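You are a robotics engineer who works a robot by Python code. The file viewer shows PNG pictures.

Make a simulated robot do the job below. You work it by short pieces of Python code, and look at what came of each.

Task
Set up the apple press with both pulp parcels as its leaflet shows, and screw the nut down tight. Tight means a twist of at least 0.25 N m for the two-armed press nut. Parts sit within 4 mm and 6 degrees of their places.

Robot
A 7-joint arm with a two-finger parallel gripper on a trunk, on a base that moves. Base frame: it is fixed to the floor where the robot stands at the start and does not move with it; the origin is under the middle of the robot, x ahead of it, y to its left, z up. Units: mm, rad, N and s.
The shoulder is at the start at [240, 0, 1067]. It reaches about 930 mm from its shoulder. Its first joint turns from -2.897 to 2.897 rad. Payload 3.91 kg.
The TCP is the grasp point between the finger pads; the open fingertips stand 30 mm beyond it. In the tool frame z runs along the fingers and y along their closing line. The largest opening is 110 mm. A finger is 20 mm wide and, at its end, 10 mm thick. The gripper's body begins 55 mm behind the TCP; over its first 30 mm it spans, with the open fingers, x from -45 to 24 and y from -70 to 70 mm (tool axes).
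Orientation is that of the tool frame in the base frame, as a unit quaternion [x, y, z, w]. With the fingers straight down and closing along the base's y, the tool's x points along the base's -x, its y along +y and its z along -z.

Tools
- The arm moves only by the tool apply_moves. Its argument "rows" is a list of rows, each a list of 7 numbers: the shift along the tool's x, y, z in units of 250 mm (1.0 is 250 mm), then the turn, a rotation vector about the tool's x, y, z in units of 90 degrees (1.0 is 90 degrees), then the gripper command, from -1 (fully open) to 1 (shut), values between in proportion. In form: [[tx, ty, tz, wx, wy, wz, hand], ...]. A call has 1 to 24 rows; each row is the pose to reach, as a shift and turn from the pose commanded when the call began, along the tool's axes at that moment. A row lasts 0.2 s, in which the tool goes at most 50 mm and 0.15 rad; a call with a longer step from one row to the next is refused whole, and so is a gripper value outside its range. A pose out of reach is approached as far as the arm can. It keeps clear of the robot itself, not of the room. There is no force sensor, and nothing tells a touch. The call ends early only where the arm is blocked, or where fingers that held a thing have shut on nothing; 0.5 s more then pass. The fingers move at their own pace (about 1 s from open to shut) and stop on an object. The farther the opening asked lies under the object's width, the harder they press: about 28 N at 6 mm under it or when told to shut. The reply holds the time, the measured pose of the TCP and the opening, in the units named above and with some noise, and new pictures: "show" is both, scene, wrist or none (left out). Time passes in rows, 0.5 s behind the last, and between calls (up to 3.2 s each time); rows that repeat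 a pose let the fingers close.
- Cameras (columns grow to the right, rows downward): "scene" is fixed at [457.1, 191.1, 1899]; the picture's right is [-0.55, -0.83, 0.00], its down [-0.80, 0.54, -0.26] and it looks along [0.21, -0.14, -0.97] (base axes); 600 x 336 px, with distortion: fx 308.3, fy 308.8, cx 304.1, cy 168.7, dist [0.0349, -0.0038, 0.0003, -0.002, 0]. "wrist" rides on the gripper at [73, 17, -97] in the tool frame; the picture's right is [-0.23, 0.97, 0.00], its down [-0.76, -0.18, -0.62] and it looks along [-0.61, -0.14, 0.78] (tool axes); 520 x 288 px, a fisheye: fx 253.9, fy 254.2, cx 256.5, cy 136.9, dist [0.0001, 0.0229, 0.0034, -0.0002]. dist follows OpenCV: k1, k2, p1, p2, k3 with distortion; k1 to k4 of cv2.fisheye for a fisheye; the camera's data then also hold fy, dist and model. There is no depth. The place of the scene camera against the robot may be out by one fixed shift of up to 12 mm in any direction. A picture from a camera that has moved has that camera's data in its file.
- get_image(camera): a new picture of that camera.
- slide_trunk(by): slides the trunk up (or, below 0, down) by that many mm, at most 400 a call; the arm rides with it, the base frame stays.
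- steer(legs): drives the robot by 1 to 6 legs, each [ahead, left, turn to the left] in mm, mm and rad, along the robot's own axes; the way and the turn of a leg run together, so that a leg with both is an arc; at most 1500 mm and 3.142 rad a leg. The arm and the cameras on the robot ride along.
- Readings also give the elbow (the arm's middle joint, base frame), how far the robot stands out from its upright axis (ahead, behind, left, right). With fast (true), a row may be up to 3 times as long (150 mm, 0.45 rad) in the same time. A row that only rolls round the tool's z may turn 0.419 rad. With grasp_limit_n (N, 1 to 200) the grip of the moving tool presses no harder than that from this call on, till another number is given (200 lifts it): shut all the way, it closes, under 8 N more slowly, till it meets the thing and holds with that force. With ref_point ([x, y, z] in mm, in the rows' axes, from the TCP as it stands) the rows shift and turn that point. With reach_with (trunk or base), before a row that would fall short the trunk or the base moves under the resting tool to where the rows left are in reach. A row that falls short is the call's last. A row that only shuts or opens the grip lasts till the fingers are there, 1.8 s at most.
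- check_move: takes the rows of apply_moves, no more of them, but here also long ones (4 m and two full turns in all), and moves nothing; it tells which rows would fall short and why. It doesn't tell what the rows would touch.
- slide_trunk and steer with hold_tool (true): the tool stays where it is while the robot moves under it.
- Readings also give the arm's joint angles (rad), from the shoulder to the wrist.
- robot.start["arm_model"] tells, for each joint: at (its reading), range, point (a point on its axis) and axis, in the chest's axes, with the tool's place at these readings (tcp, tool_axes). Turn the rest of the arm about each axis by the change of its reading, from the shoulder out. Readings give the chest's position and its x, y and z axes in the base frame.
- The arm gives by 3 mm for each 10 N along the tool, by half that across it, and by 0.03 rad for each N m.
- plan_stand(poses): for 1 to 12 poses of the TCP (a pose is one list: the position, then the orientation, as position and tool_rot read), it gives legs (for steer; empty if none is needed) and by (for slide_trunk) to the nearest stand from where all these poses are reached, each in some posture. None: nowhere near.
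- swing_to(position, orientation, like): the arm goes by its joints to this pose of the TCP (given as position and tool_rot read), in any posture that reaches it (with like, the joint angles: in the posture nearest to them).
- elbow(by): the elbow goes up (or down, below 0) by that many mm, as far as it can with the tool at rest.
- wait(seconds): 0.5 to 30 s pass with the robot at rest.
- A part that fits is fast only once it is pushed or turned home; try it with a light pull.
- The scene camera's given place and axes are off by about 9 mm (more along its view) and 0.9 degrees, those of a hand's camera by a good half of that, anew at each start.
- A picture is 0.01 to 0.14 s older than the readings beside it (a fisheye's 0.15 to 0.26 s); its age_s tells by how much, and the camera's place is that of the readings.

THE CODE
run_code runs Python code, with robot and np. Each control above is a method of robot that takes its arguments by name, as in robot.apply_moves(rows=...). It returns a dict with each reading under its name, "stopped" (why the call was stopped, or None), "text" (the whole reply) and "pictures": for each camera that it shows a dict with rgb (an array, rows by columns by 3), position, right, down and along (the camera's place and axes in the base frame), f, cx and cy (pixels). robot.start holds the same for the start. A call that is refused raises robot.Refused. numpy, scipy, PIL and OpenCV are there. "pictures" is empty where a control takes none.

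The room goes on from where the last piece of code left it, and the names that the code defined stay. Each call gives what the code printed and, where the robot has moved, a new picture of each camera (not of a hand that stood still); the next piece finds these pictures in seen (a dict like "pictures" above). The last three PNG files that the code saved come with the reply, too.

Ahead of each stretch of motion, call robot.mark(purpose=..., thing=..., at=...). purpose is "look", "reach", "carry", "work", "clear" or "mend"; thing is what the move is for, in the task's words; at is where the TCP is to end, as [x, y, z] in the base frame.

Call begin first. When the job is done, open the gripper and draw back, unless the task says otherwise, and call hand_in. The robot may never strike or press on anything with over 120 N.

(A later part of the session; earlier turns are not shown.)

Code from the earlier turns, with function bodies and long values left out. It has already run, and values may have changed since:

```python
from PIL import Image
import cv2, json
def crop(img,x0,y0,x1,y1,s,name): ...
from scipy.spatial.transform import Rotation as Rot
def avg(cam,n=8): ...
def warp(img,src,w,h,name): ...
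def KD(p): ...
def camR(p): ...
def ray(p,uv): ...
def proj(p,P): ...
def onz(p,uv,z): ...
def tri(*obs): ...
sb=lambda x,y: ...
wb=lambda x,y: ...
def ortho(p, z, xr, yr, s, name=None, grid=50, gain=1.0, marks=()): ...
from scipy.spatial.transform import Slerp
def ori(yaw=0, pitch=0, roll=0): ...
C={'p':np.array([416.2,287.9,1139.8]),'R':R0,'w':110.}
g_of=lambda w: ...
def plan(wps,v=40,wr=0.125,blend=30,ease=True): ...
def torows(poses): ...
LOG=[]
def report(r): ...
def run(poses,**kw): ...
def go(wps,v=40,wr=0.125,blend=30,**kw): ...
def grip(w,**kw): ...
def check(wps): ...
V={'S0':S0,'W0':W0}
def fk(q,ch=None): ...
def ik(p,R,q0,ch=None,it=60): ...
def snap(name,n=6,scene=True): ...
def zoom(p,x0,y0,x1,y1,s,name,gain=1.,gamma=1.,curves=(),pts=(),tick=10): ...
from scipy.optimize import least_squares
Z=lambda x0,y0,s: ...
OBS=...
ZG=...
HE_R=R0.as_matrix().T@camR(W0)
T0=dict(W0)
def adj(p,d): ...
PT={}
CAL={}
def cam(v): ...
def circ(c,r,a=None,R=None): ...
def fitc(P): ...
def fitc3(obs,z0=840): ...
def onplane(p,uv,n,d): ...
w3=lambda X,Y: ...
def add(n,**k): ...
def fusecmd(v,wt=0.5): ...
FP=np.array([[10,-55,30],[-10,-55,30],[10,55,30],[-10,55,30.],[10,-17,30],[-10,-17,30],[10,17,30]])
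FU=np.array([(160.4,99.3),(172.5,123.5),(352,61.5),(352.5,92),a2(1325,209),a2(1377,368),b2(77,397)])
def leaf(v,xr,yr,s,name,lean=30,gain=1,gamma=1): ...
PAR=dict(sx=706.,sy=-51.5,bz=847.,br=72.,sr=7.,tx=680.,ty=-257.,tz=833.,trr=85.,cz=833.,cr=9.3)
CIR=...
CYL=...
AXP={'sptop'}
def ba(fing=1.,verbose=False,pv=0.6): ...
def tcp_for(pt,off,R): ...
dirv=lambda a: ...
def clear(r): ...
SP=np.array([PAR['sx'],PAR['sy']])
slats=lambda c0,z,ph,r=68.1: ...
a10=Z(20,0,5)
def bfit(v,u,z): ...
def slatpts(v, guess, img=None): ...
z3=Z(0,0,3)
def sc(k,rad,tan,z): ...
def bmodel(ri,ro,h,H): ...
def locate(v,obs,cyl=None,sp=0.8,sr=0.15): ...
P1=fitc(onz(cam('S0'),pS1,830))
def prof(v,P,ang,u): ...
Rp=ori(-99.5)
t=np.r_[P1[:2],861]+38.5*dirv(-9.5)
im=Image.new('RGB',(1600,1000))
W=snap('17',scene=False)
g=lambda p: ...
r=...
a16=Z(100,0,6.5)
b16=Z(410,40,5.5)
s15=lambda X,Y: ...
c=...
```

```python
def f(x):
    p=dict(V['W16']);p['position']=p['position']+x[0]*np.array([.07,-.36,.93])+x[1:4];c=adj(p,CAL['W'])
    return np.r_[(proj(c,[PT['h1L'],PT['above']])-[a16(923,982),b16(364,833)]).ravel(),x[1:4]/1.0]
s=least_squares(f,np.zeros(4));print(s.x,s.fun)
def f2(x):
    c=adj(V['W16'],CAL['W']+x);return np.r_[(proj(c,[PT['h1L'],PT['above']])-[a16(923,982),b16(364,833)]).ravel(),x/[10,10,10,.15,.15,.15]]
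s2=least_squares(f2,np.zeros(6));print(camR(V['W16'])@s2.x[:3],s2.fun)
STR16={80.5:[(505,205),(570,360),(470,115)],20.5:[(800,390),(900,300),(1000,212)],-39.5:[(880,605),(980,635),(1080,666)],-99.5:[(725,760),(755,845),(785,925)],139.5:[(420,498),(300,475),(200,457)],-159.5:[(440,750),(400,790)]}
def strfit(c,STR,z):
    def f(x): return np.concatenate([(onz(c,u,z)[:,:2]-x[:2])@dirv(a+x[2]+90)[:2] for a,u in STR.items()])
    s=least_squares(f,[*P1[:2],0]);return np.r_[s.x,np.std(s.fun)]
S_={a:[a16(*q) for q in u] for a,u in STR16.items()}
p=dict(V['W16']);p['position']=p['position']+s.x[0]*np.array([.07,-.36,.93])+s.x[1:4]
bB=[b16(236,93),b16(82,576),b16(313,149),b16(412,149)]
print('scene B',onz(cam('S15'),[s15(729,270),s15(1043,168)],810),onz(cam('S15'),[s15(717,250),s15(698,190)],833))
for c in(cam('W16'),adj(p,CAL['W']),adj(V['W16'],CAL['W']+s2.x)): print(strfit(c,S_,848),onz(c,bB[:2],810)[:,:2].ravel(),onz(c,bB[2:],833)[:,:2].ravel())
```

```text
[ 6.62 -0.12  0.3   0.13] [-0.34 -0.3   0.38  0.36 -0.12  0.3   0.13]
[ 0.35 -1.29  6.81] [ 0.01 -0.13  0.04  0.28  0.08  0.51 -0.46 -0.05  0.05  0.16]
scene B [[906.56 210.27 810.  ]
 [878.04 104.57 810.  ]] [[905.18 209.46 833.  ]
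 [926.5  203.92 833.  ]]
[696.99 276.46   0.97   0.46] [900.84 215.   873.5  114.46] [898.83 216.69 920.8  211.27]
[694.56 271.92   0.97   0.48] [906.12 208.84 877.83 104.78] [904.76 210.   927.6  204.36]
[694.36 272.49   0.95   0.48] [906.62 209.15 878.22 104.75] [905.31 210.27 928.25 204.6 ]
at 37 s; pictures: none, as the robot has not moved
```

```python
for v in('W6','W7'): fusecmd(v)
add('h1L',W16=a16(923,982),W11=a10(555,388));add('h1R',W11=a10(653,818));add('legNL1',W11=a10(686,911));add('above',W16=b16(364,833),W13=z3(1166,380))
add('butBL',W15=z3(1212,251),W7=z3(1254,186),W14=z3(1155,93));add('leafBR',W15=z3(1238,127),W7=z3(1258,34));add('h2L',W15=z3(907,53),W7=z3(822,9));add('h2R',W7=z3(907,467),W14=z3(904,299));add('h2nL',W7=z3(867,232),W14=z3(874,115),W15=z3(905,242));add('ballL',W14=z3(1033,377))
add('bBnlb',W16=bB[0],S=s15(729,270));add('bBnrb',W16=bB[1],S=s15(1043,168));ZG['bBnlb']=ZG['bBnrb']='mat'
add('bBnr',W12=z3(802,191),W13=z3(796,126),W11=a10(1311,415));add('bBfr',W12=z3(932,189),W13=z3(899,124),W9=z3(943,265));ZG['bBnr']=ZG['bBfr']='blk'
CYL.append(('W14',[Z(60,70,7)(*a) for a in[(665,115),(600,210),(560,272),(785,182),(745,265),(705,345)]]))
CYL.append(('W15',[z3(*a) for a in[(400,350),(365,405),(470,388),(445,440)]]))
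import inspect
PVS={'W1':3,'W2':3,'W4':3,'W5':2,'W8':3,'W14':3,'W16':6}
_ba=ba
def ba2(**k):
    ws=sorted({v for o in OBS.values() for v in o if v!='S'}|{c[1] for c in CIR if c[1]!='S'}|{c[0] for c in CYL})
    class PV(float): pass
    return ws
def ba(fing=1.,verbose=False):
    ws=sorted({v for o in OBS.values() for v in o if v!='S'}|{c[1] for c in CIR if c[1]!='S'}|{c[0] for c in CYL});names=[n for n in OBS if len(OBS[n])>1];gs=sorted(set(ZG.values()));pn=list(PAR)
    cam0=lambda v:V['S0'] if v=='S' else V[v]
    X0=np.array([PT[n] if n in PT else tri(*[(cam0(v),u) for v,u in OBS[n].items()])[0] for n in names])
    x0=np.r_[CAL['S'],CAL['W'],np.zeros(6*len(ws)),X0.ravel(),[PAR[k] for k in pn]];o=12+6*len(ws);o2=o+X0.size
    idx={v:[i for i,n in enumerate(names) if v in OBS[n]] for v in ws+['S']};idx={v:i for v,i in idx.items() if i};uv={v:np.array([OBS[names[i]][v] for i in idx[v]]) for v in idx}
    gi=[[i for i,n in enumerate(names) if ZG.get(n)==g] for g in gs];sv=np.array([[PVS.get(v,0.7)]*3+[.13]*3 for v in ws])
    def cams(x):
        c={'S':adj(V['S0'],x[:6])}
        for i,v in enumerate(ws): c[v]=adj(V[v],x[6:12]+x[12+6*i:18+6*i])
        return c
    def f(x):
        c=cams(x);X=x[o:o2].reshape(-1,3);P=dict(zip(pn,x[o2:]));s=np.array([P['sx'],P['sy']])
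        r=[(proj(c[v],X[idx[v]])-uv[v]).ravel()/(0.3 if v=='S' else 0.45) for v in idx]
        r+=[x[:6]/[8,8,11,.6,.6,.6],x[6:12]/[3,3,5,.45,.45,.45],(x[12:o].reshape(-1,6)/sv).ravel(),(x[o2:]-x0[o2:])/100]
        r+=[(X[g,2]-X[g,2].mean())/0.3 for g in gi if g]
        r+=[(X[names.index(n),:2]-s)/0.2 for n in AXP]
        for k,v,u in CIR:
            Q=onz(c[v],u,P[k[2]]);r.append((np.hypot(Q[:,0]-P[k[0]],Q[:,1]-P[k[1]])-P[k[3]])/(np.linalg.norm(Q-c[v]['position'],axis=1)/c[v]['f']*(0.4 if v=='S' else 0.8)))
        for v,u in CYL:
            d=ray(c[v],u)[:,:2];nn=np.linalg.norm(d,axis=1);d=d/nn[:,None];e=s-c[v]['position'][:2];r.append((np.abs(d[:,0]*e[1]-d[:,1]*e[0])-P['sr'])/(np.linalg.norm(e)/nn/254*0.7))
        if fing: r.append((proj(adj(T0,x[6:12]),FP)-FU).ravel()*fing)
        return np.concatenate(r)
    s=least_squares(f,x0,loss='soft_l1',f_scale=2,max_nfev=8);x=s.x;c=cams(x);X=x[o:o2].reshape(-1,3)
    sd=np.sqrt(np.diag(np.linalg.inv(s.jac.T@s.jac)))
    print('scene',x[:6],'wrist',x[6:12],'sd',sd[6:12],'cost',s.cost,len(s.fun)-len(x))
    for i,n in enumerate(names):
        PT[n]=X[i];res={v:round(float(np.linalg.norm(proj(c[v],X[i])[0]-u)),1) for v,u in OBS[n].items()}
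        if verbose or max(res.values())>1.2: print(n,X[i],sd[o+3*i:o+3*i+3],res)
    PAR.update(zip(pn,x[o2:]));print({k:(round(float(PAR[k]),1),round(float(e),1)) for k,e in zip(pn,sd[o2:])});print({g:round(float(X[i,2].mean()),1) for g,i in zip(gs,gi) if i},'top',PT['sptop'])
    CAL.update(S=x[:6],W=x[6:12],c=c);print('finger res',(proj(adj(T0,x[6:12]),FP)-FU).ravel())
    for i,v in enumerate(ws):
        q=adj(V[v],x[12+6*i:18+6*i]);Rm=camR(q)@HE_R.T;tcp=q['position']-Rm@[73,17,-97];V[v]['tcp']=tcp;V[v]['Rt']=Rot.from_matrix(Rm)
        print(v,'shift',q['position']-V[v]['position'],x[15+6*i:18+6*i])
import time;t0=time.time();ba();print(time.time()-t0)
```

```text
scene [ 1.62 -3.33  9.67 -0.27 -0.13  0.64] wrist [-0.14  0.94  5.57 -0.85  0.55 -0.81] sd [0.38 0.42 0.73 0.12 0.11 0.13] cost 364.27769324846116 356
h1L [689.87 190.04 827.09] [0.95 0.82 0.94] {'S': 0.3, 'W0': 0.2, 'W16': 4.5, 'W11': 0.9}
legNL1 [658.09  37.07 815.93] [0.75 0.73 1.05] {'W1': 0.5, 'S': 0.2, 'W0': 0.2, 'W11': 1.4}
above [957.87  13.76 845.4 ] [0.68 0.74 1.08] {'W1': 0.3, 'S': 0.2, 'W2': 0.5, 'W3': 0.1, 'W4': 0.5, 'W8': 1.4, 'W16': 3.1, 'W13': 0.4}
slat8 [733.68 144.07 895.39] [0.95 0.73 1.34] {'W1': 0.5, 'S': 0.2, 'W8': 3.1}
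slat10 [725.81  97.58 895.3 ] [0.9  0.69 1.34] {'W1': 0.3, 'S': 0.1, 'W8': 2.9}
slat16 [837.33  59.13 895.43] [1.06 0.71 1.34] {'W1': 1.0, 'S': 0.1, 'W8': 2.7}
slat6 [768.97 174.1  895.47] [1.08 0.81 1.35] {'W1': 1.1, 'S': 0.4, 'W8': 2.7}
slat4 [815.3  174.69 895.44] [1.08 0.83 1.35] {'W1': 0.7, 'S': 0.3, 'W8': 2.8}
slat0 [860.03  99.88 895.11] [1.24 0.77 1.35] {'S': 0.4, 'W8': 3.2}
slat2 [851.1  145.79 895.13] [1.26 0.87 1.35] {'S': 0.4, 'W8': 3.4}
bBfr [899.51  98.89 833.46] [0.55 0.71 1.3 ] {'W12': 1.5, 'W13': 1.1, 'W9': 0.5}
{'sx': (706.0, 0.5), 'sy': (-50.9, 0.5), 'bz': (849.5, 1.0), 'br': (71.2, 0.3), 'sr': (7.8, 0.1), 'tx': (680.0, 0.8), 'ty': (-254.9, 1.0), 'tz': (835.6, 1.3), 'trr': (84.7, 0.5), 'cz': (834.9, 1.4), 'cr': (9.2, 0.3)}
{'ball': 827.2, 'bk': 895.2, 'blk': 833.4, 'half': 827.2, 'leaf': 802.9, 'leg': 816.1, 'mat': 808.1, 'sp': 830.5} top [ 706.05  -50.86 1036.33]
finger res [-0.22 -0.32  0.43  1.91 -1.16  0.77 -1.11  1.67 -0.12  0.02  0.88  2.84 -1.83  0.7 ]
W0 shift [-0.05 -0.09  0.12] [ 0.06 -0.2  -0.01]
W1 shift [-0.1   0.19 -0.36] [ 0.08  0.07 -0.01]
W11 shift [ 0.28  0.34 -0.02] [ 0.18  0.11 -0.01]
W12 shift [ 1.13  1.71 -0.59] [-0.12  0.02  0.03]
W13 shift [ 0.02  1.2  -0.12] [-0.04 -0.    0.02]
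W14 shift [-0.27 -0.17  0.02] [ 0.08 -0.04 -0.08]
W15 shift [-0.74 -0.29 -0.04] [ 0.02 -0.08 -0.03]
W16 shift [0.46 0.68 1.59] [-0.15  0.23  0.  ]
W2 shift [0.89 0.11 1.43] [ 0.04 -0.11  0.06]
W3 shift [-0.14 -0.32 -1.08] [ 0.07 -0.03 -0.05]
W4 shift [-0.27 -0.11  0.19] [ 0.1  -0.06  0.08]
W5 shift [ 0.56 -0.13  0.13] [ 0.09  0.12 -0.01]
W7 shift [ 0.05  0.58 -0.28] [ 0.05 -0.05 -0.01]
W8 shift [ 1.14 -1.53 -2.15] [ 0.07  0.33 -0.02]
W9 shift [0.06 0.79 0.01] [-0.09 -0.03  0.01]
7.948882579803467
at 37 s; pictures: none, as the robot has not moved
```

```python
import scipy.optimize as so
def least_squares(f,x0,**k):
    if len(x0)>40: k.update(max_nfev=12,loss='linear',x_scale='jac',ftol=1e-4)
    return so.least_squares(f,x0,**k)
t0=time.time();ba();print(time.time()-t0)
TC=adj(T0,CAL['W']);P1n=strfit(cam('W16'),S_,848);print(P1n)
```

```text
scene [ 1.61 -3.11 11.26 -0.22 -0.1   0.6 ] wrist [-0.14  1.48  5.8  -0.85  0.45 -0.82] sd [0.32 0.36 0.63 0.11 0.09 0.11] cost 125.5842769805519 356
{'sx': (706.3, 0.5), 'sy': (-51.2, 0.5), 'bz': (850.4, 0.8), 'br': (71.1, 0.2), 'sr': (7.8, 0.1), 'tx': (679.9, 0.7), 'ty': (-254.4, 0.9), 'tz': (837.4, 1.1), 'trr': (84.4, 0.4), 'cz': (836.4, 1.2), 'cr': (9.2, 0.2)}
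{'ball': 827.8, 'bk': 898.0, 'blk': 833.6, 'half': 828.5, 'leaf': 803.8, 'leg': 816.7, 'mat': 811.1, 'sp': 831.6} top [ 706.32  -51.13 1036.39]
finger res [ 0.13 -1.26  0.78  1.05 -0.61 -0.27 -0.54  0.73  0.3  -0.99  1.3   1.92 -1.34 -0.35]
W0 shift [-0.14 -0.16 -0.  ] [ 0.04 -0.19 -0.05]
W1 shift [-0.62  0.59 -0.5 ] [-0.02  0.12 -0.04]
W11 shift [ 0.34  0.13 -0.26] [0.04 0.07 0.03]
W12 shift [ 0.49  0.1  -0.12] [0.02 0.04 0.  ]
W13 shift [-0.27 -0.16  0.15] [-0.03 -0.02  0.01]
W14 shift [0.31 0.11 0.18] [ 0.02  0.   -0.05]
W15 shift [-0.48 -0.1   0.14] [-0.02 -0.02  0.02]
W16 shift [-0.21 -1.7   8.01] [-0.02  0.01  0.04]
W2 shift [0.83 0.58 1.91] [-0.05 -0.06  0.04]
W3 shift [-0.33  0.01 -0.17] [-0.02  0.02 -0.05]
W4 shift [-0.35  0.82  0.8 ] [ 0.02 -0.05  0.08]
W5 shift [2.13 0.31 0.38] [-0.    0.08 -0.05]
W7 shift [ 0.22  0.44 -0.  ] [0.07 0.02 0.  ]
W8 shift [-0.22 -1.61  0.38] [-0.02  0.03 -0.05]
W9 shift [-0.1  -0.28 -0.01] [-0.03 -0.    0.01]
6.156817674636841
[692.98 271.44   0.94   0.49]
at 37 s; pictures: none, as the robot has not moved
```

```python
SP=np.array([PAR['sx'],PAR['sy']]);MAT=811.1
def plan(wps,v=40,wr=0.125,blend=30,tail=True):
    P=[C['p']];Rs=[C['R']];W=[C['w']]
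    for w in wps:
        P.append(np.array(w[0],float));Rs.append(w[1] if len(w)>1 and w[1] is not None else Rs[-1]);W.append(w[2] if len(w)>2 and w[2] is not None else W[-1])
    vs=[w[3] if len(w)>3 else v for w in wps]
    P=np.array(P);seg=[max(np.linalg.norm(P[i+1]-P[i])/vs[i],(Rs[i].inv()*Rs[i+1]).magnitude()/wr,1e-3) for i in range(len(P)-1)]
    T=np.r_[0,np.cumsum(seg)];sl=Slerp(T,Rot.concatenate(Rs))
    lin=lambda t:np.array([np.interp(t,T,P[:,k]) for k in range(3)])
    def pos(t):
        for i in range(1,len(P)-1):
            b=min(blend/v,seg[i-1]/2,seg[i]/2)
            if b>0 and abs(t-T[i])<b:
                u=(t-T[i]+b)/(2*b);return (1-u)**2*lin(T[i]-b)+2*u*(1-u)*P[i]+u*u*lin(T[i]+b)
        return lin(t)
    L=T[-1];tl=(0.15,0.5,0.85) if tail else (0.45,0.85)
    for n in range(1,400):
        wt=np.ones(n)
        for i,f in enumerate((0.45,0.85)[:n]): wt[i]=min(wt[i],f)
        for i,f in enumerate(tl[:n]): wt[-1-i]=min(wt[-1-i],f)
        if wt.sum()>=L: break
    ts=np.minimum(np.cumsum(wt)/wt.sum()*L,L)
    return [(pos(t),sl(t),float(np.interp(t,T,W))) for t in ts]
P1=np.array([694,272.3]);Rp=ori(-99);t=np.r_[P1,862]+38*dirv(-9)
C['p']=C['p']+[-0.5,-0.3,0]
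robot.mark(purpose='reach',thing='first pulp parcel',at=list(map(float,t)))
ps=plan([(t,Rp,62)],v=20)
r=run(ps+[(ps[-1][0],ps[-1][1],0)]);clear(r)
W=snap('18',scene=False);fusecmd('W18');c=cam('W18')
zoom(W,70,0,330,200,5.5,'a.png',curves=[proj(c,circ([*P1[:2],z],rr)) for z,rr in((849,61),(849,18),(811,18))])
```

```text
t 39.2 pos [732.1, 267.1, 861.5] err [ 0.57  0.74 -0.5 ] rot err(deg) [-0.01 -0.16 -0.08] w 48.5 stopped None 
   q [0.25, 1.597, -1.843, 1.541, -1.539, 1.299, -0.131] elbow [597.9, -55.7, 1162.5] chest [139.9, -0.5, 1162.5]
forearm axis to spindle top 147.52075777918193 [-79.8   64.54 105.97] wrist [ 731.52  267.15 1066.5 ]
cam [757.8 336.7 956.6] from cmd [759.74 335.8  959.  ]
at 39 s; pictures: scene, wrist, a.png
```

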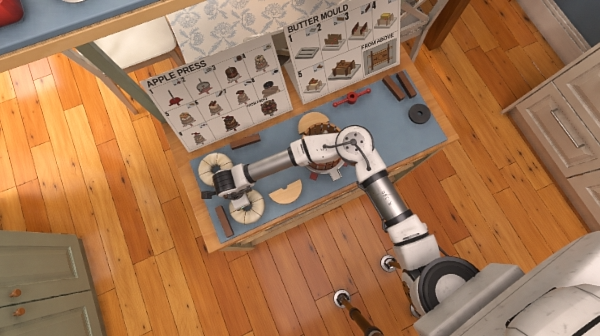

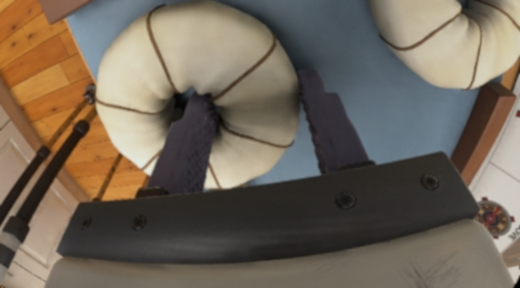

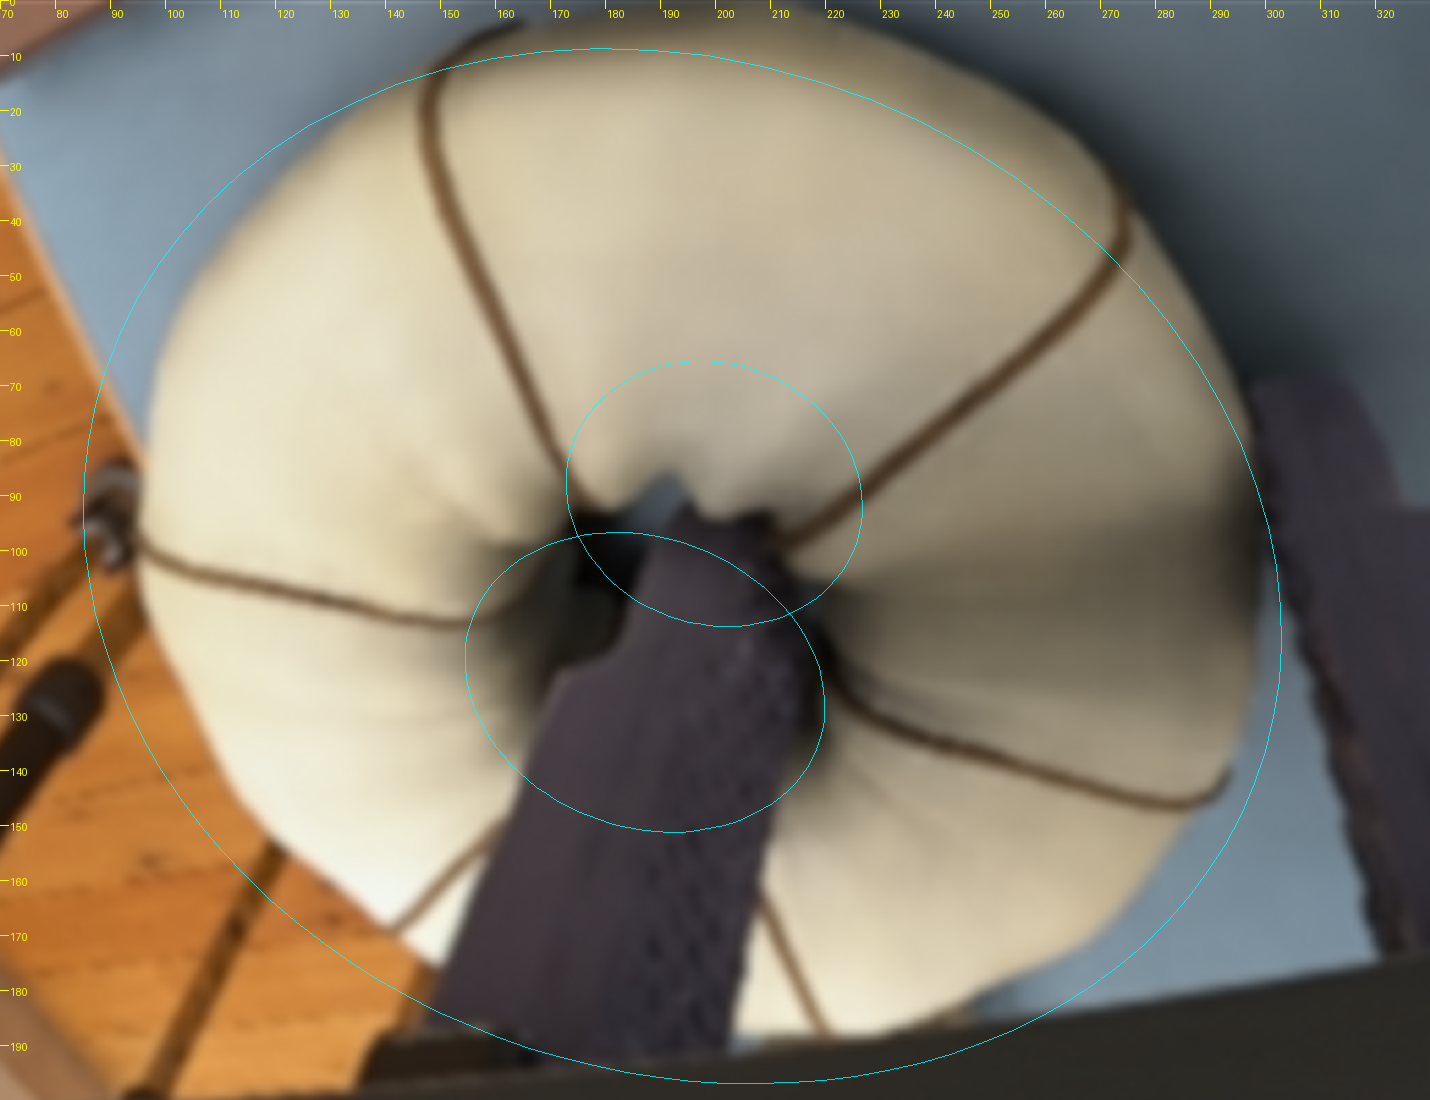

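```python
a18=Z(70,0,5.5)
ST={'W18':{80.5:[a18(*a) for a in[(510,28),(465,45),(437,75),(430,115),(440,175),(470,260),(515,365),(555,455),(575,495)]],20.5:[a18(*a) for a in[(790,545),(840,508),(920,440),(1010,367),(1080,302),(1115,258),(1126,215)]],-39.5:[a18(*a) for a in[(830,670),(855,710),(900,735),(980,760),(1070,787),(1150,804),(1200,802),(1228,775)]],-99.5:[a18(*a) for a in[(768,905),(797,975),(825,1032)]],139.5:[a18(*a) for a in[(505,610),(450,624),(360,612),(260,590),(190,575),(150,555),(138,530)]],-159.5:[a18(*a) for a in[(485,845),(440,887),(395,930)]]},
'W16':{80.5:[a16(*a) for a in[(505,205),(570,360),(470,115),(443,30)]],20.5:[a16(*a) for a in[(765,415),(800,390),(900,300),(1000,212),(1055,158),(1072,110)]],-39.5:[a16(*a) for a in[(805,550),(835,587),(880,605),(980,635),(1080,666),(1145,677),(1185,660)]],-99.5:[a16(*a) for a in[(708,590),(698,660),(725,760),(755,845),(785,925)]],139.5:[a16(*a) for a in[(490,493),(420,498),(300,475),(200,457),(145,437),(130,410)]]},
'W9':{-99.5:[Z(0,0,8)(a[0]-800,a[1]-700) for a in[(1118,865),(1104,950),(1104,1060),(1115,1150),(1160,1195),(1230,1210)]],-159.5:[Z(0,0,8)(a[0]-800,a[1]-700) for a in[(1060,856),(1010,885),(960,965),(908,1058)]]},
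'W11':{-99.5:[Z(78,0,10)(*a) for a in[(347,345),(343,400),(350,490),(362,570),(385,620),(420,642),(470,645)]],-159.5:[Z(78,0,10)(*a) for a in[(260,325),(220,355),(160,425),(105,495),(92,520)]],-39.5:[Z(78,0,10)(*a) for a in[(480,248),(620,280),(750,328)]],139.5:[Z(78,0,10)(*a) for a in[(80,170),(200,195)]]}}
def profile(ri,ro,h,n,N=160):
    a=np.linspace(0,2*np.pi,N);cs,sn=np.cos(a),np.sin(a);k=(np.abs(cs)**n+np.abs(sn)**n)**(-1/n)
    return (ri+ro)/2+(ro-ri)/2*cs*k,h/2+h/2*sn*k
def pdist(curve,u):
    A=curve[:-1][None];B=curve[1:][None];u=np.array(u)[:,None];t=np.clip(((u-A)*(B-A)).sum(2)/(((B-A)**2).sum(2)+1e-12),0,1)
    D=u-(A+t[...,None]*(B-A));d=np.linalg.norm(D,axis=2);i=d.argmin(1);j=np.arange(len(i));e=(B-A)[0,i]
    return d[j,i]*np.sign(D[j,i,0]*e[:,1]-D[j,i,1]*e[:,0])
def strres(c,S,cen,R,shape):
    rr,zz=profile(*shape);m=zz>shape[2]*0.3;rr=np.r_[rr[m][np.argmax(np.diff(np.nonzero(m)[0]))+1:],rr[m][:np.argmax(np.diff(np.nonzero(m)[0]))+1]];zz=np.r_[zz[m][np.argmax(np.diff(np.nonzero(m)[0]))+1:],zz[m][:np.argmax(np.diff(np.nonzero(m)[0]))+1]]
    return np.concatenate([pdist(proj(c,cen+R.apply(rr[:,None]*dirv(a)+zz[:,None]*[0,0,1])),u) for a,u in S.items()])
Rz=lambda a:Rot.from_euler('z',a,degrees=True)
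def f(x): return np.concatenate([strres(cam(v),S,np.r_[x[4:6] if v!='W18' else x[7:9],MAT],Rz(x[6] if v!='W18' else x[9]),x[:4]) for v,S in ST.items()])
s=least_squares(f,[16,61,38,4,694,272,0,694,272,0],loss='soft_l1');print(s.x,np.std(s.fun));PSH=s.x[:4]
Rm=camR(V['W18'])@HE_R.T;tcp=V['W18']['position']-Rm@[73,17,-97];offP=Rm.T@(np.r_[s.x[7:9],MAT]-tcp);print(tcp,'bottom centre in tool',offP)
```

```text
[ 16.35  60.82  36.95   4.52 692.92 271.37   0.92 695.35 272.21   1.08] 0.7061697659426089
[731.02 267.21 860.48] bottom centre in tool [ -0.72 -36.21  49.23]
at 39 s; pictures: none, as the robot has not moved
```

```python
robot.mark(purpose='carry',thing='first pulp parcel into the basket',at=[743,-57,1068])
r=go([(C['p']+[0,0,40],None)],v=16)
W=snap('19',scene=False)
allp=lambda S:[u for a in S for u in S[a]]
zoom(W,70,0,330,200,5,'a.png',pts=allp(ST['W18']))
```

```text
t 40.7 pos [729.8, 266.2, 902.6] err [-1.73 -0.16  0.6 ] rot err(deg) [-0.16  0.01  0.08] w 48.5 stopped None 
   q [0.262, 1.653, -1.794, 1.559, -1.484, 1.353, -0.136] elbow [595.7, -61.7, 1185.8] chest [140.3, -0.5, 1162.5]
cam [759.8 337.6 998.7] from cmd [759.74 335.8  999.  ]
at 41 s; pictures: scene, wrist, a.png
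```

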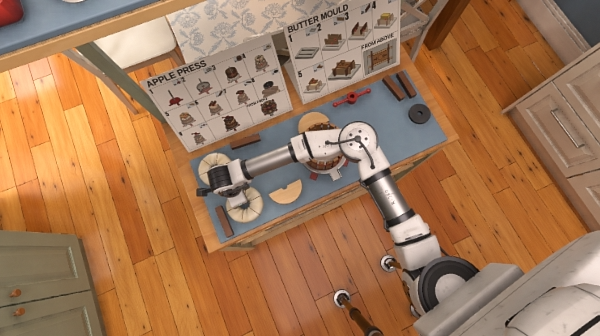

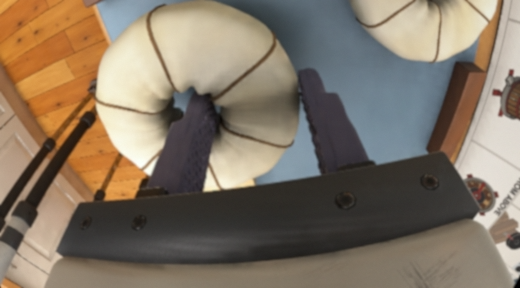

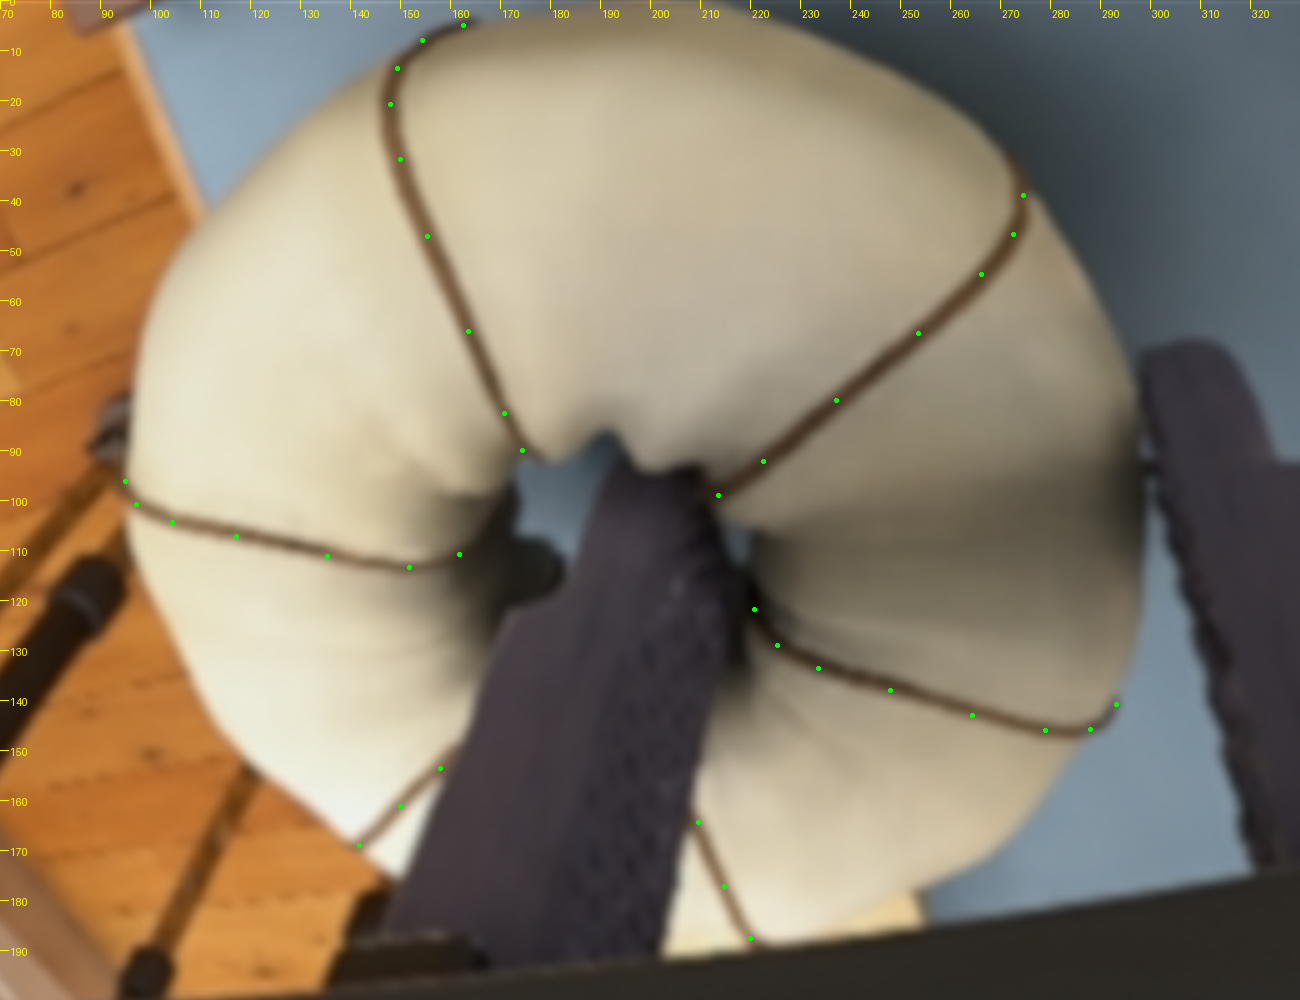

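```python
BC=np.array([706.6,-51.1]);offP=np.array([-0.5,-36.2,50.]);Rd=ori(-100,0,-1.8)
def ptarget(offP):
    t=tcp_for(np.r_[BC,0]-0.8*dirv(-10),offP,Rd);t[2]=1068.5;return t
t=ptarget(offP);print(t)
r=go([((736,150,1075),None),((740,55,1102),Rd),((t[0],t[1],1102),Rd),(t,Rd,None,18)],v=38,blend=25);clear(r)
W=snap('20');fusecmd('W20');c=cam('W20')
zoom(W,0,0,520,220,3,'a.png',tick=20,pts=allp(ST['W18'])+list(proj(c,[PT[k] for k in('h2R','h2nL','ballL','ballR','nut','butBL')])))
zoom(V['S20'],285,95,365,185,11,'b.png',pts=proj(cam('S20'),slats(BC,942.3,0)),curves=[proj(cam('S20'),circ([*BC,z],60.8)) for z in(1026,)])
```

```text
[ 743.08  -57.02 1068.5 ]
t 44.2 pos [744.4, -57.2, 1068.3] err [ 1.32 -0.18 -0.2 ] rot err(deg) [ 0.08 -0.1   0.09] w 48.5 stopped None 
   q [0.995, 1.827, -1.508, 1.714, -1.283, 1.613, -0.667] elbow [460.2, -271.3, 1256.6] chest [140.3, -0.6, 1162.5]
forearm axis to spindle top 237.68638738367042 [ 10.19 -32.27 235.27] wrist [ 750.39  -58.59 1273.21]
cam [ 776.8   13.1 1164.8] from cmd [ 775.49   11.39 1164.92]
at 44 s; pictures: scene, wrist, a.png, b.png
```

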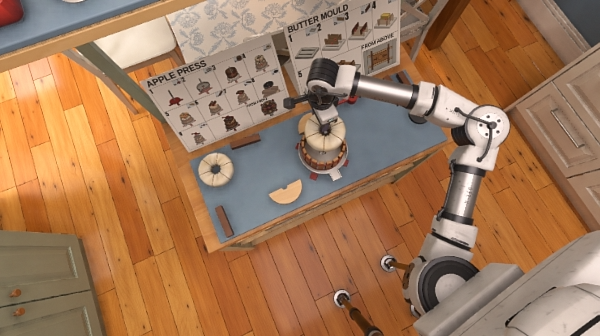

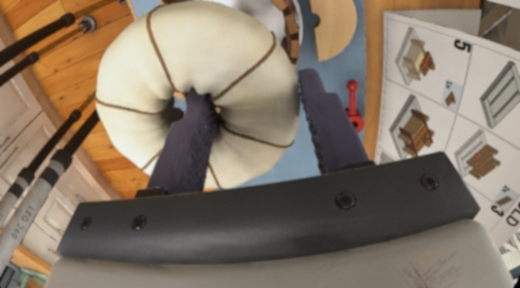

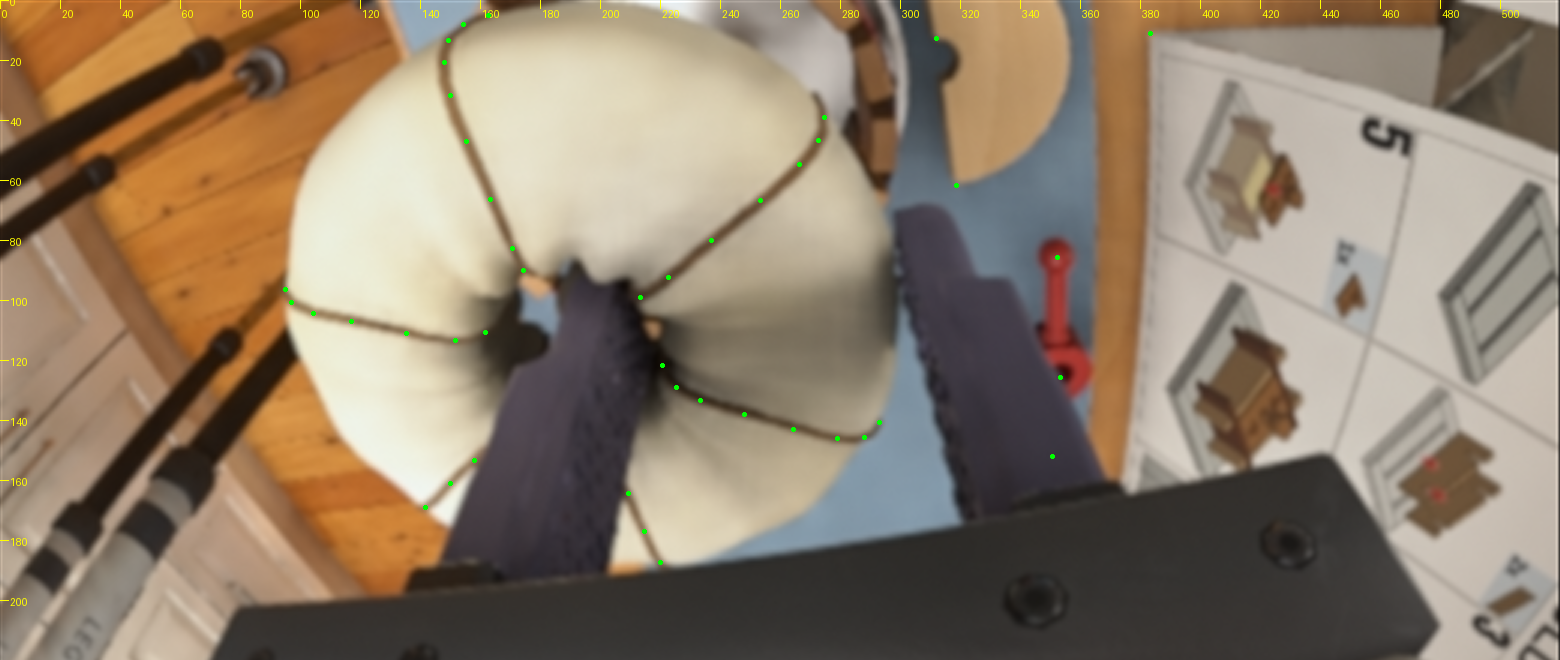

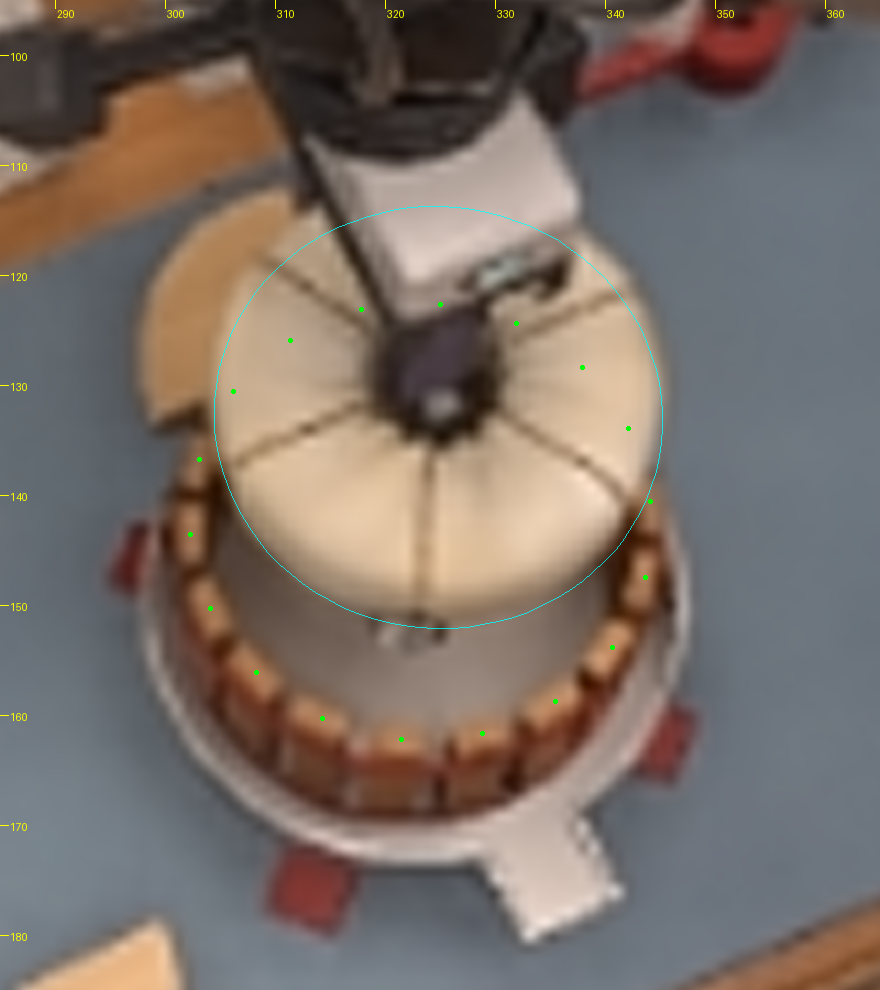

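```python
locate('W20',[('h2R',z3(955,185)),('ballL',z3(1055,255)),('butBL',z3(1149,33)),('h2nL',z3(934,38))])
r=LOG[-1][1];print('fk',fk(r['joint angles'],r['chest position'])[0]-C['p'])
print('bottom centre',V['W20']['tcp']+V['W20']['Rt'].apply(offP),'top centre',V['W20']['tcp']+V['W20']['Rt'].apply(offP-[0,0,37]))
s20=Z(285,95,11);SS={20.5:[s20(265,255),s20(345,306)],-99.5:[s20(540,330),s20(605,302)],-159.5:[s20(525,428),s20(590,465)],139.5:[s20(430,480),s20(423,560)],80.5:[s20(345,413),s20(270,447)]}
print('scene top centre',strfit(cam('S20'),SS,1056.5))
```

```text
W20 tcp [ 744.89  -56.44 1068.48] tcp-cmd [ 1.81  0.58 -0.02] rot-cmd [ 0.07 -0.13  0.11] res [-0.16  0.05  0.45  0.71 -0.33 -0.2   0.44 -0.33  0.37  0.2  -0.17 -0.24  0.44  0.22]
fk [ 0.47 -0.1   0.18]
bottom centre [ 707.72  -50.39 1019.56] top centre [ 708.78  -50.63 1056.55]
scene top centre [707.03 -50.5   -0.24   0.35]
at 44 s; pictures: none, as the robot has not moved
```

```python
C['p']=C['p']+[1.1,0.6,0]
run([(t,Rd,0)])
r=grip(60)
W=snap('21');fusecmd('W21');c=cam('W21')
zoom(W,100,0,380,130,5,'a.png',tick=20,pts=list(proj(c,slats(BC,942.3,0))),curves=[proj(c,circ([*SP,855.4+34],60))])
zoom(V['S21'],285,95,365,185,11,'b.png',pts=proj(cam('S20'),slats(BC,942.3,0)))
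```

```text
t 44.8 pos [741.8, -57.7, 1068.9] err [-1.28 -0.68  0.4 ] rot err(deg) [ 0.08 -0.1   0.09] w 48.5 stopped None 
   q [1.002, 1.829, -1.506, 1.721, -1.283, 1.613, -0.667] elbow [458.4, -275.1, 1255.3] chest [140.2, -0.7, 1162.5]
t 45.5 pos [744.0, -57.0, 1068.2] err [ 0.92  0.02 -0.3 ] rot err(deg) [ 0.08 -0.1   0.09] w 59.7 stopped None 
   q [1.0, 1.827, -1.506, 1.721, -1.283, 1.611, -0.667] elbow [456.8, -275.7, 1256.1] chest [140.0, -0.6, 1162.5]
cam [ 773.9   12.1 1164.6] from cmd [ 775.49   11.39 1164.92]
at 46 s; pictures: scene, wrist, a.png, b.png
```

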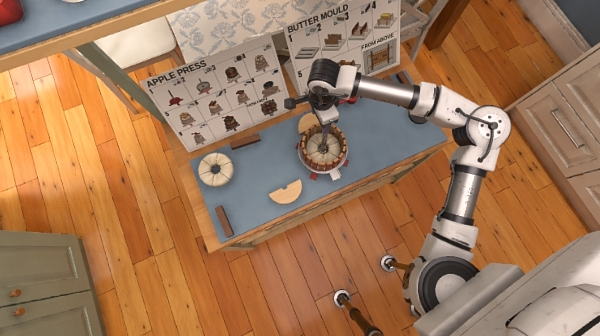

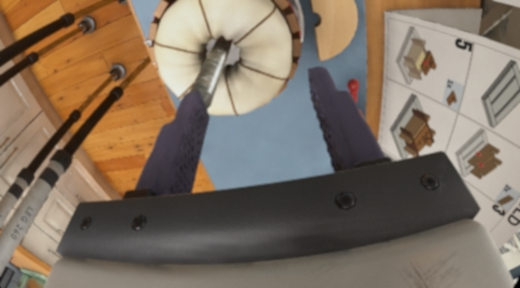

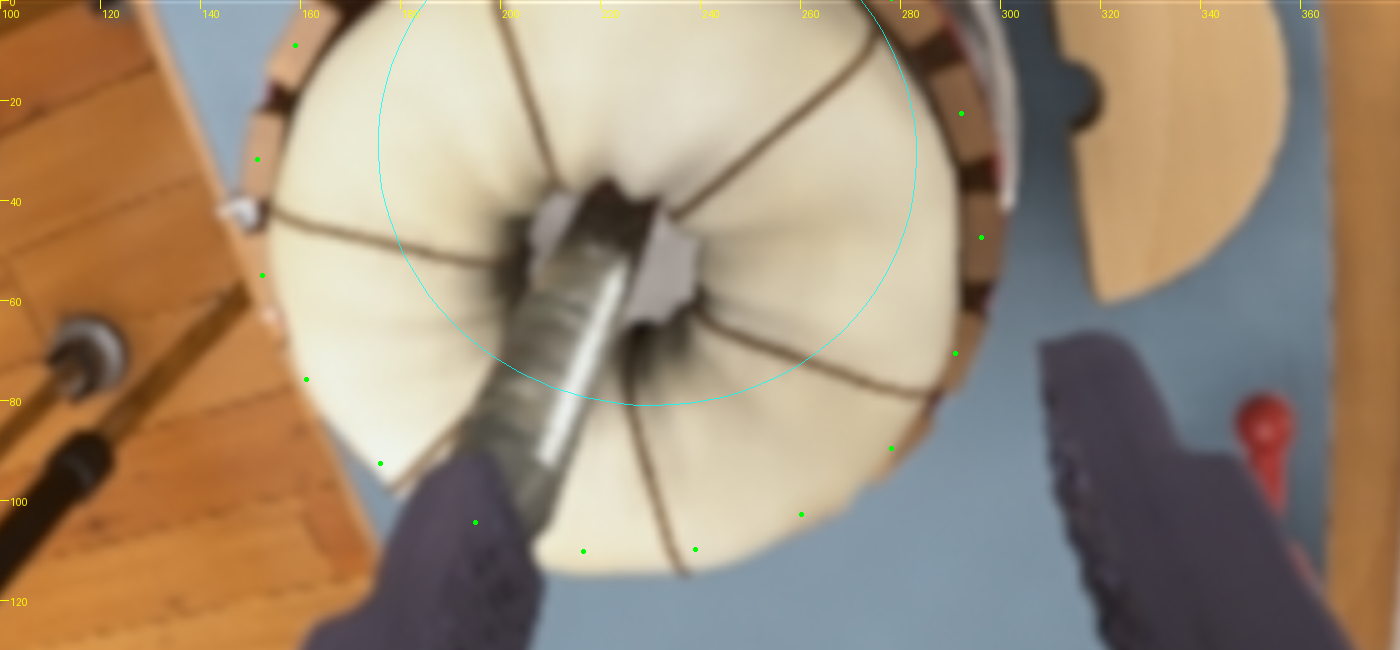

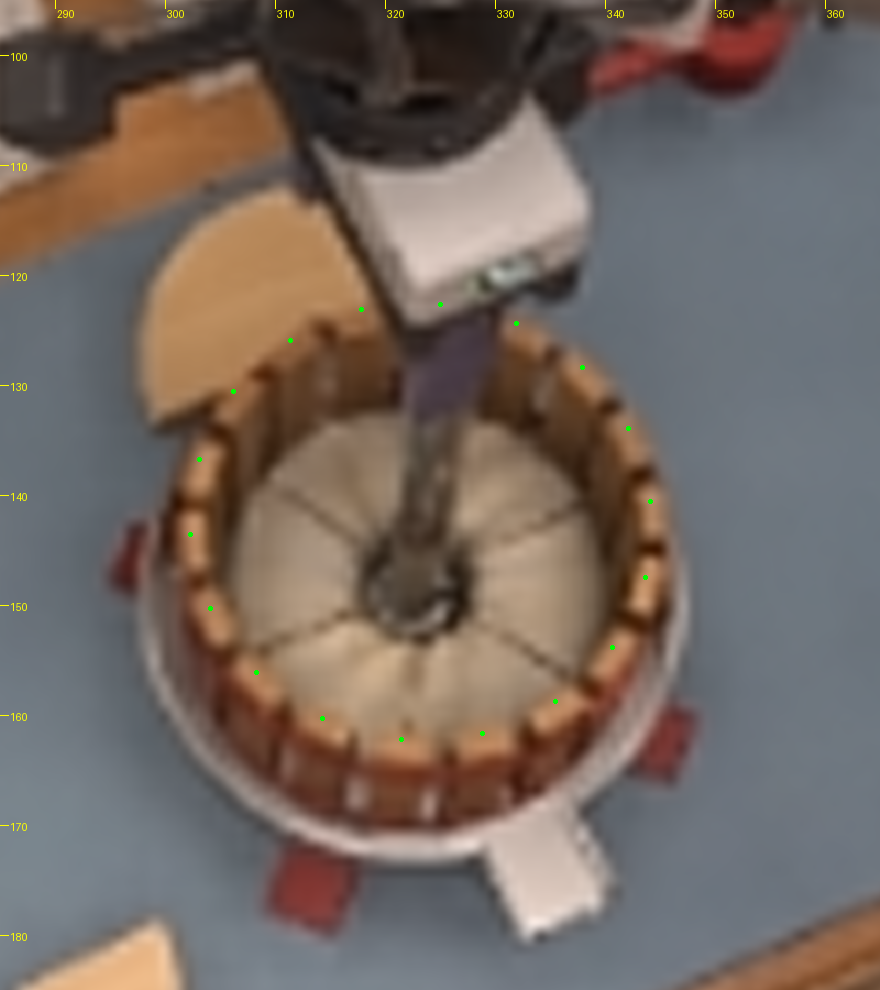

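```python
W=snap('22');fusecmd('W22');print(np.abs(W['rgb']-V['W21']['rgb']).mean())
if np.abs(W['rgb']-V['W21']['rgb']).mean()<3:
    r=robot.wait(seconds=0.5);LOG.append((dict(C),r));report(r);W=snap('22');fusecmd('W22')
c=cam('W22')
zoom(W,100,0,380,130,5,'a.png',tick=20,pts=list(proj(c,slats(BC,942.3,0))),curves=[proj(c,circ([*SP,855.4+34],60))])
im=Image.new('RGB',(1600,900));im.paste(zoom(V['S22'],285,95,365,185,10,None,pts=proj(cam('S20'),slats(BC,942.3,0))),(0,0));im.paste(zoom(np.abs(V['S22']['rgb']-V['S20']['rgb'])*3,285,95,365,185,10,None),(800,0));im.save('b.png')
```

```text
cam [ 773.9   12.1 1164.6] from cmd [ 775.49   11.39 1164.92]
2.8297275641025643
t 46.0 pos [744.0, -57.1, 1068.0] err [ 0.92 -0.08 -0.5 ] rot err(deg) [ 0.08 -0.1   0.09] w 59.7 stopped None 
   q [1.0, 1.827, -1.506, 1.721, -1.283, 1.611, -0.667] elbow [456.8, -275.7, 1256.1] chest [140.0, -0.6, 1162.5]
cam [ 774.    12.  1164.4] from cmd [ 775.49   11.39 1164.92]
at 46 s; pictures: scene, wrist, a.png, b.png
```

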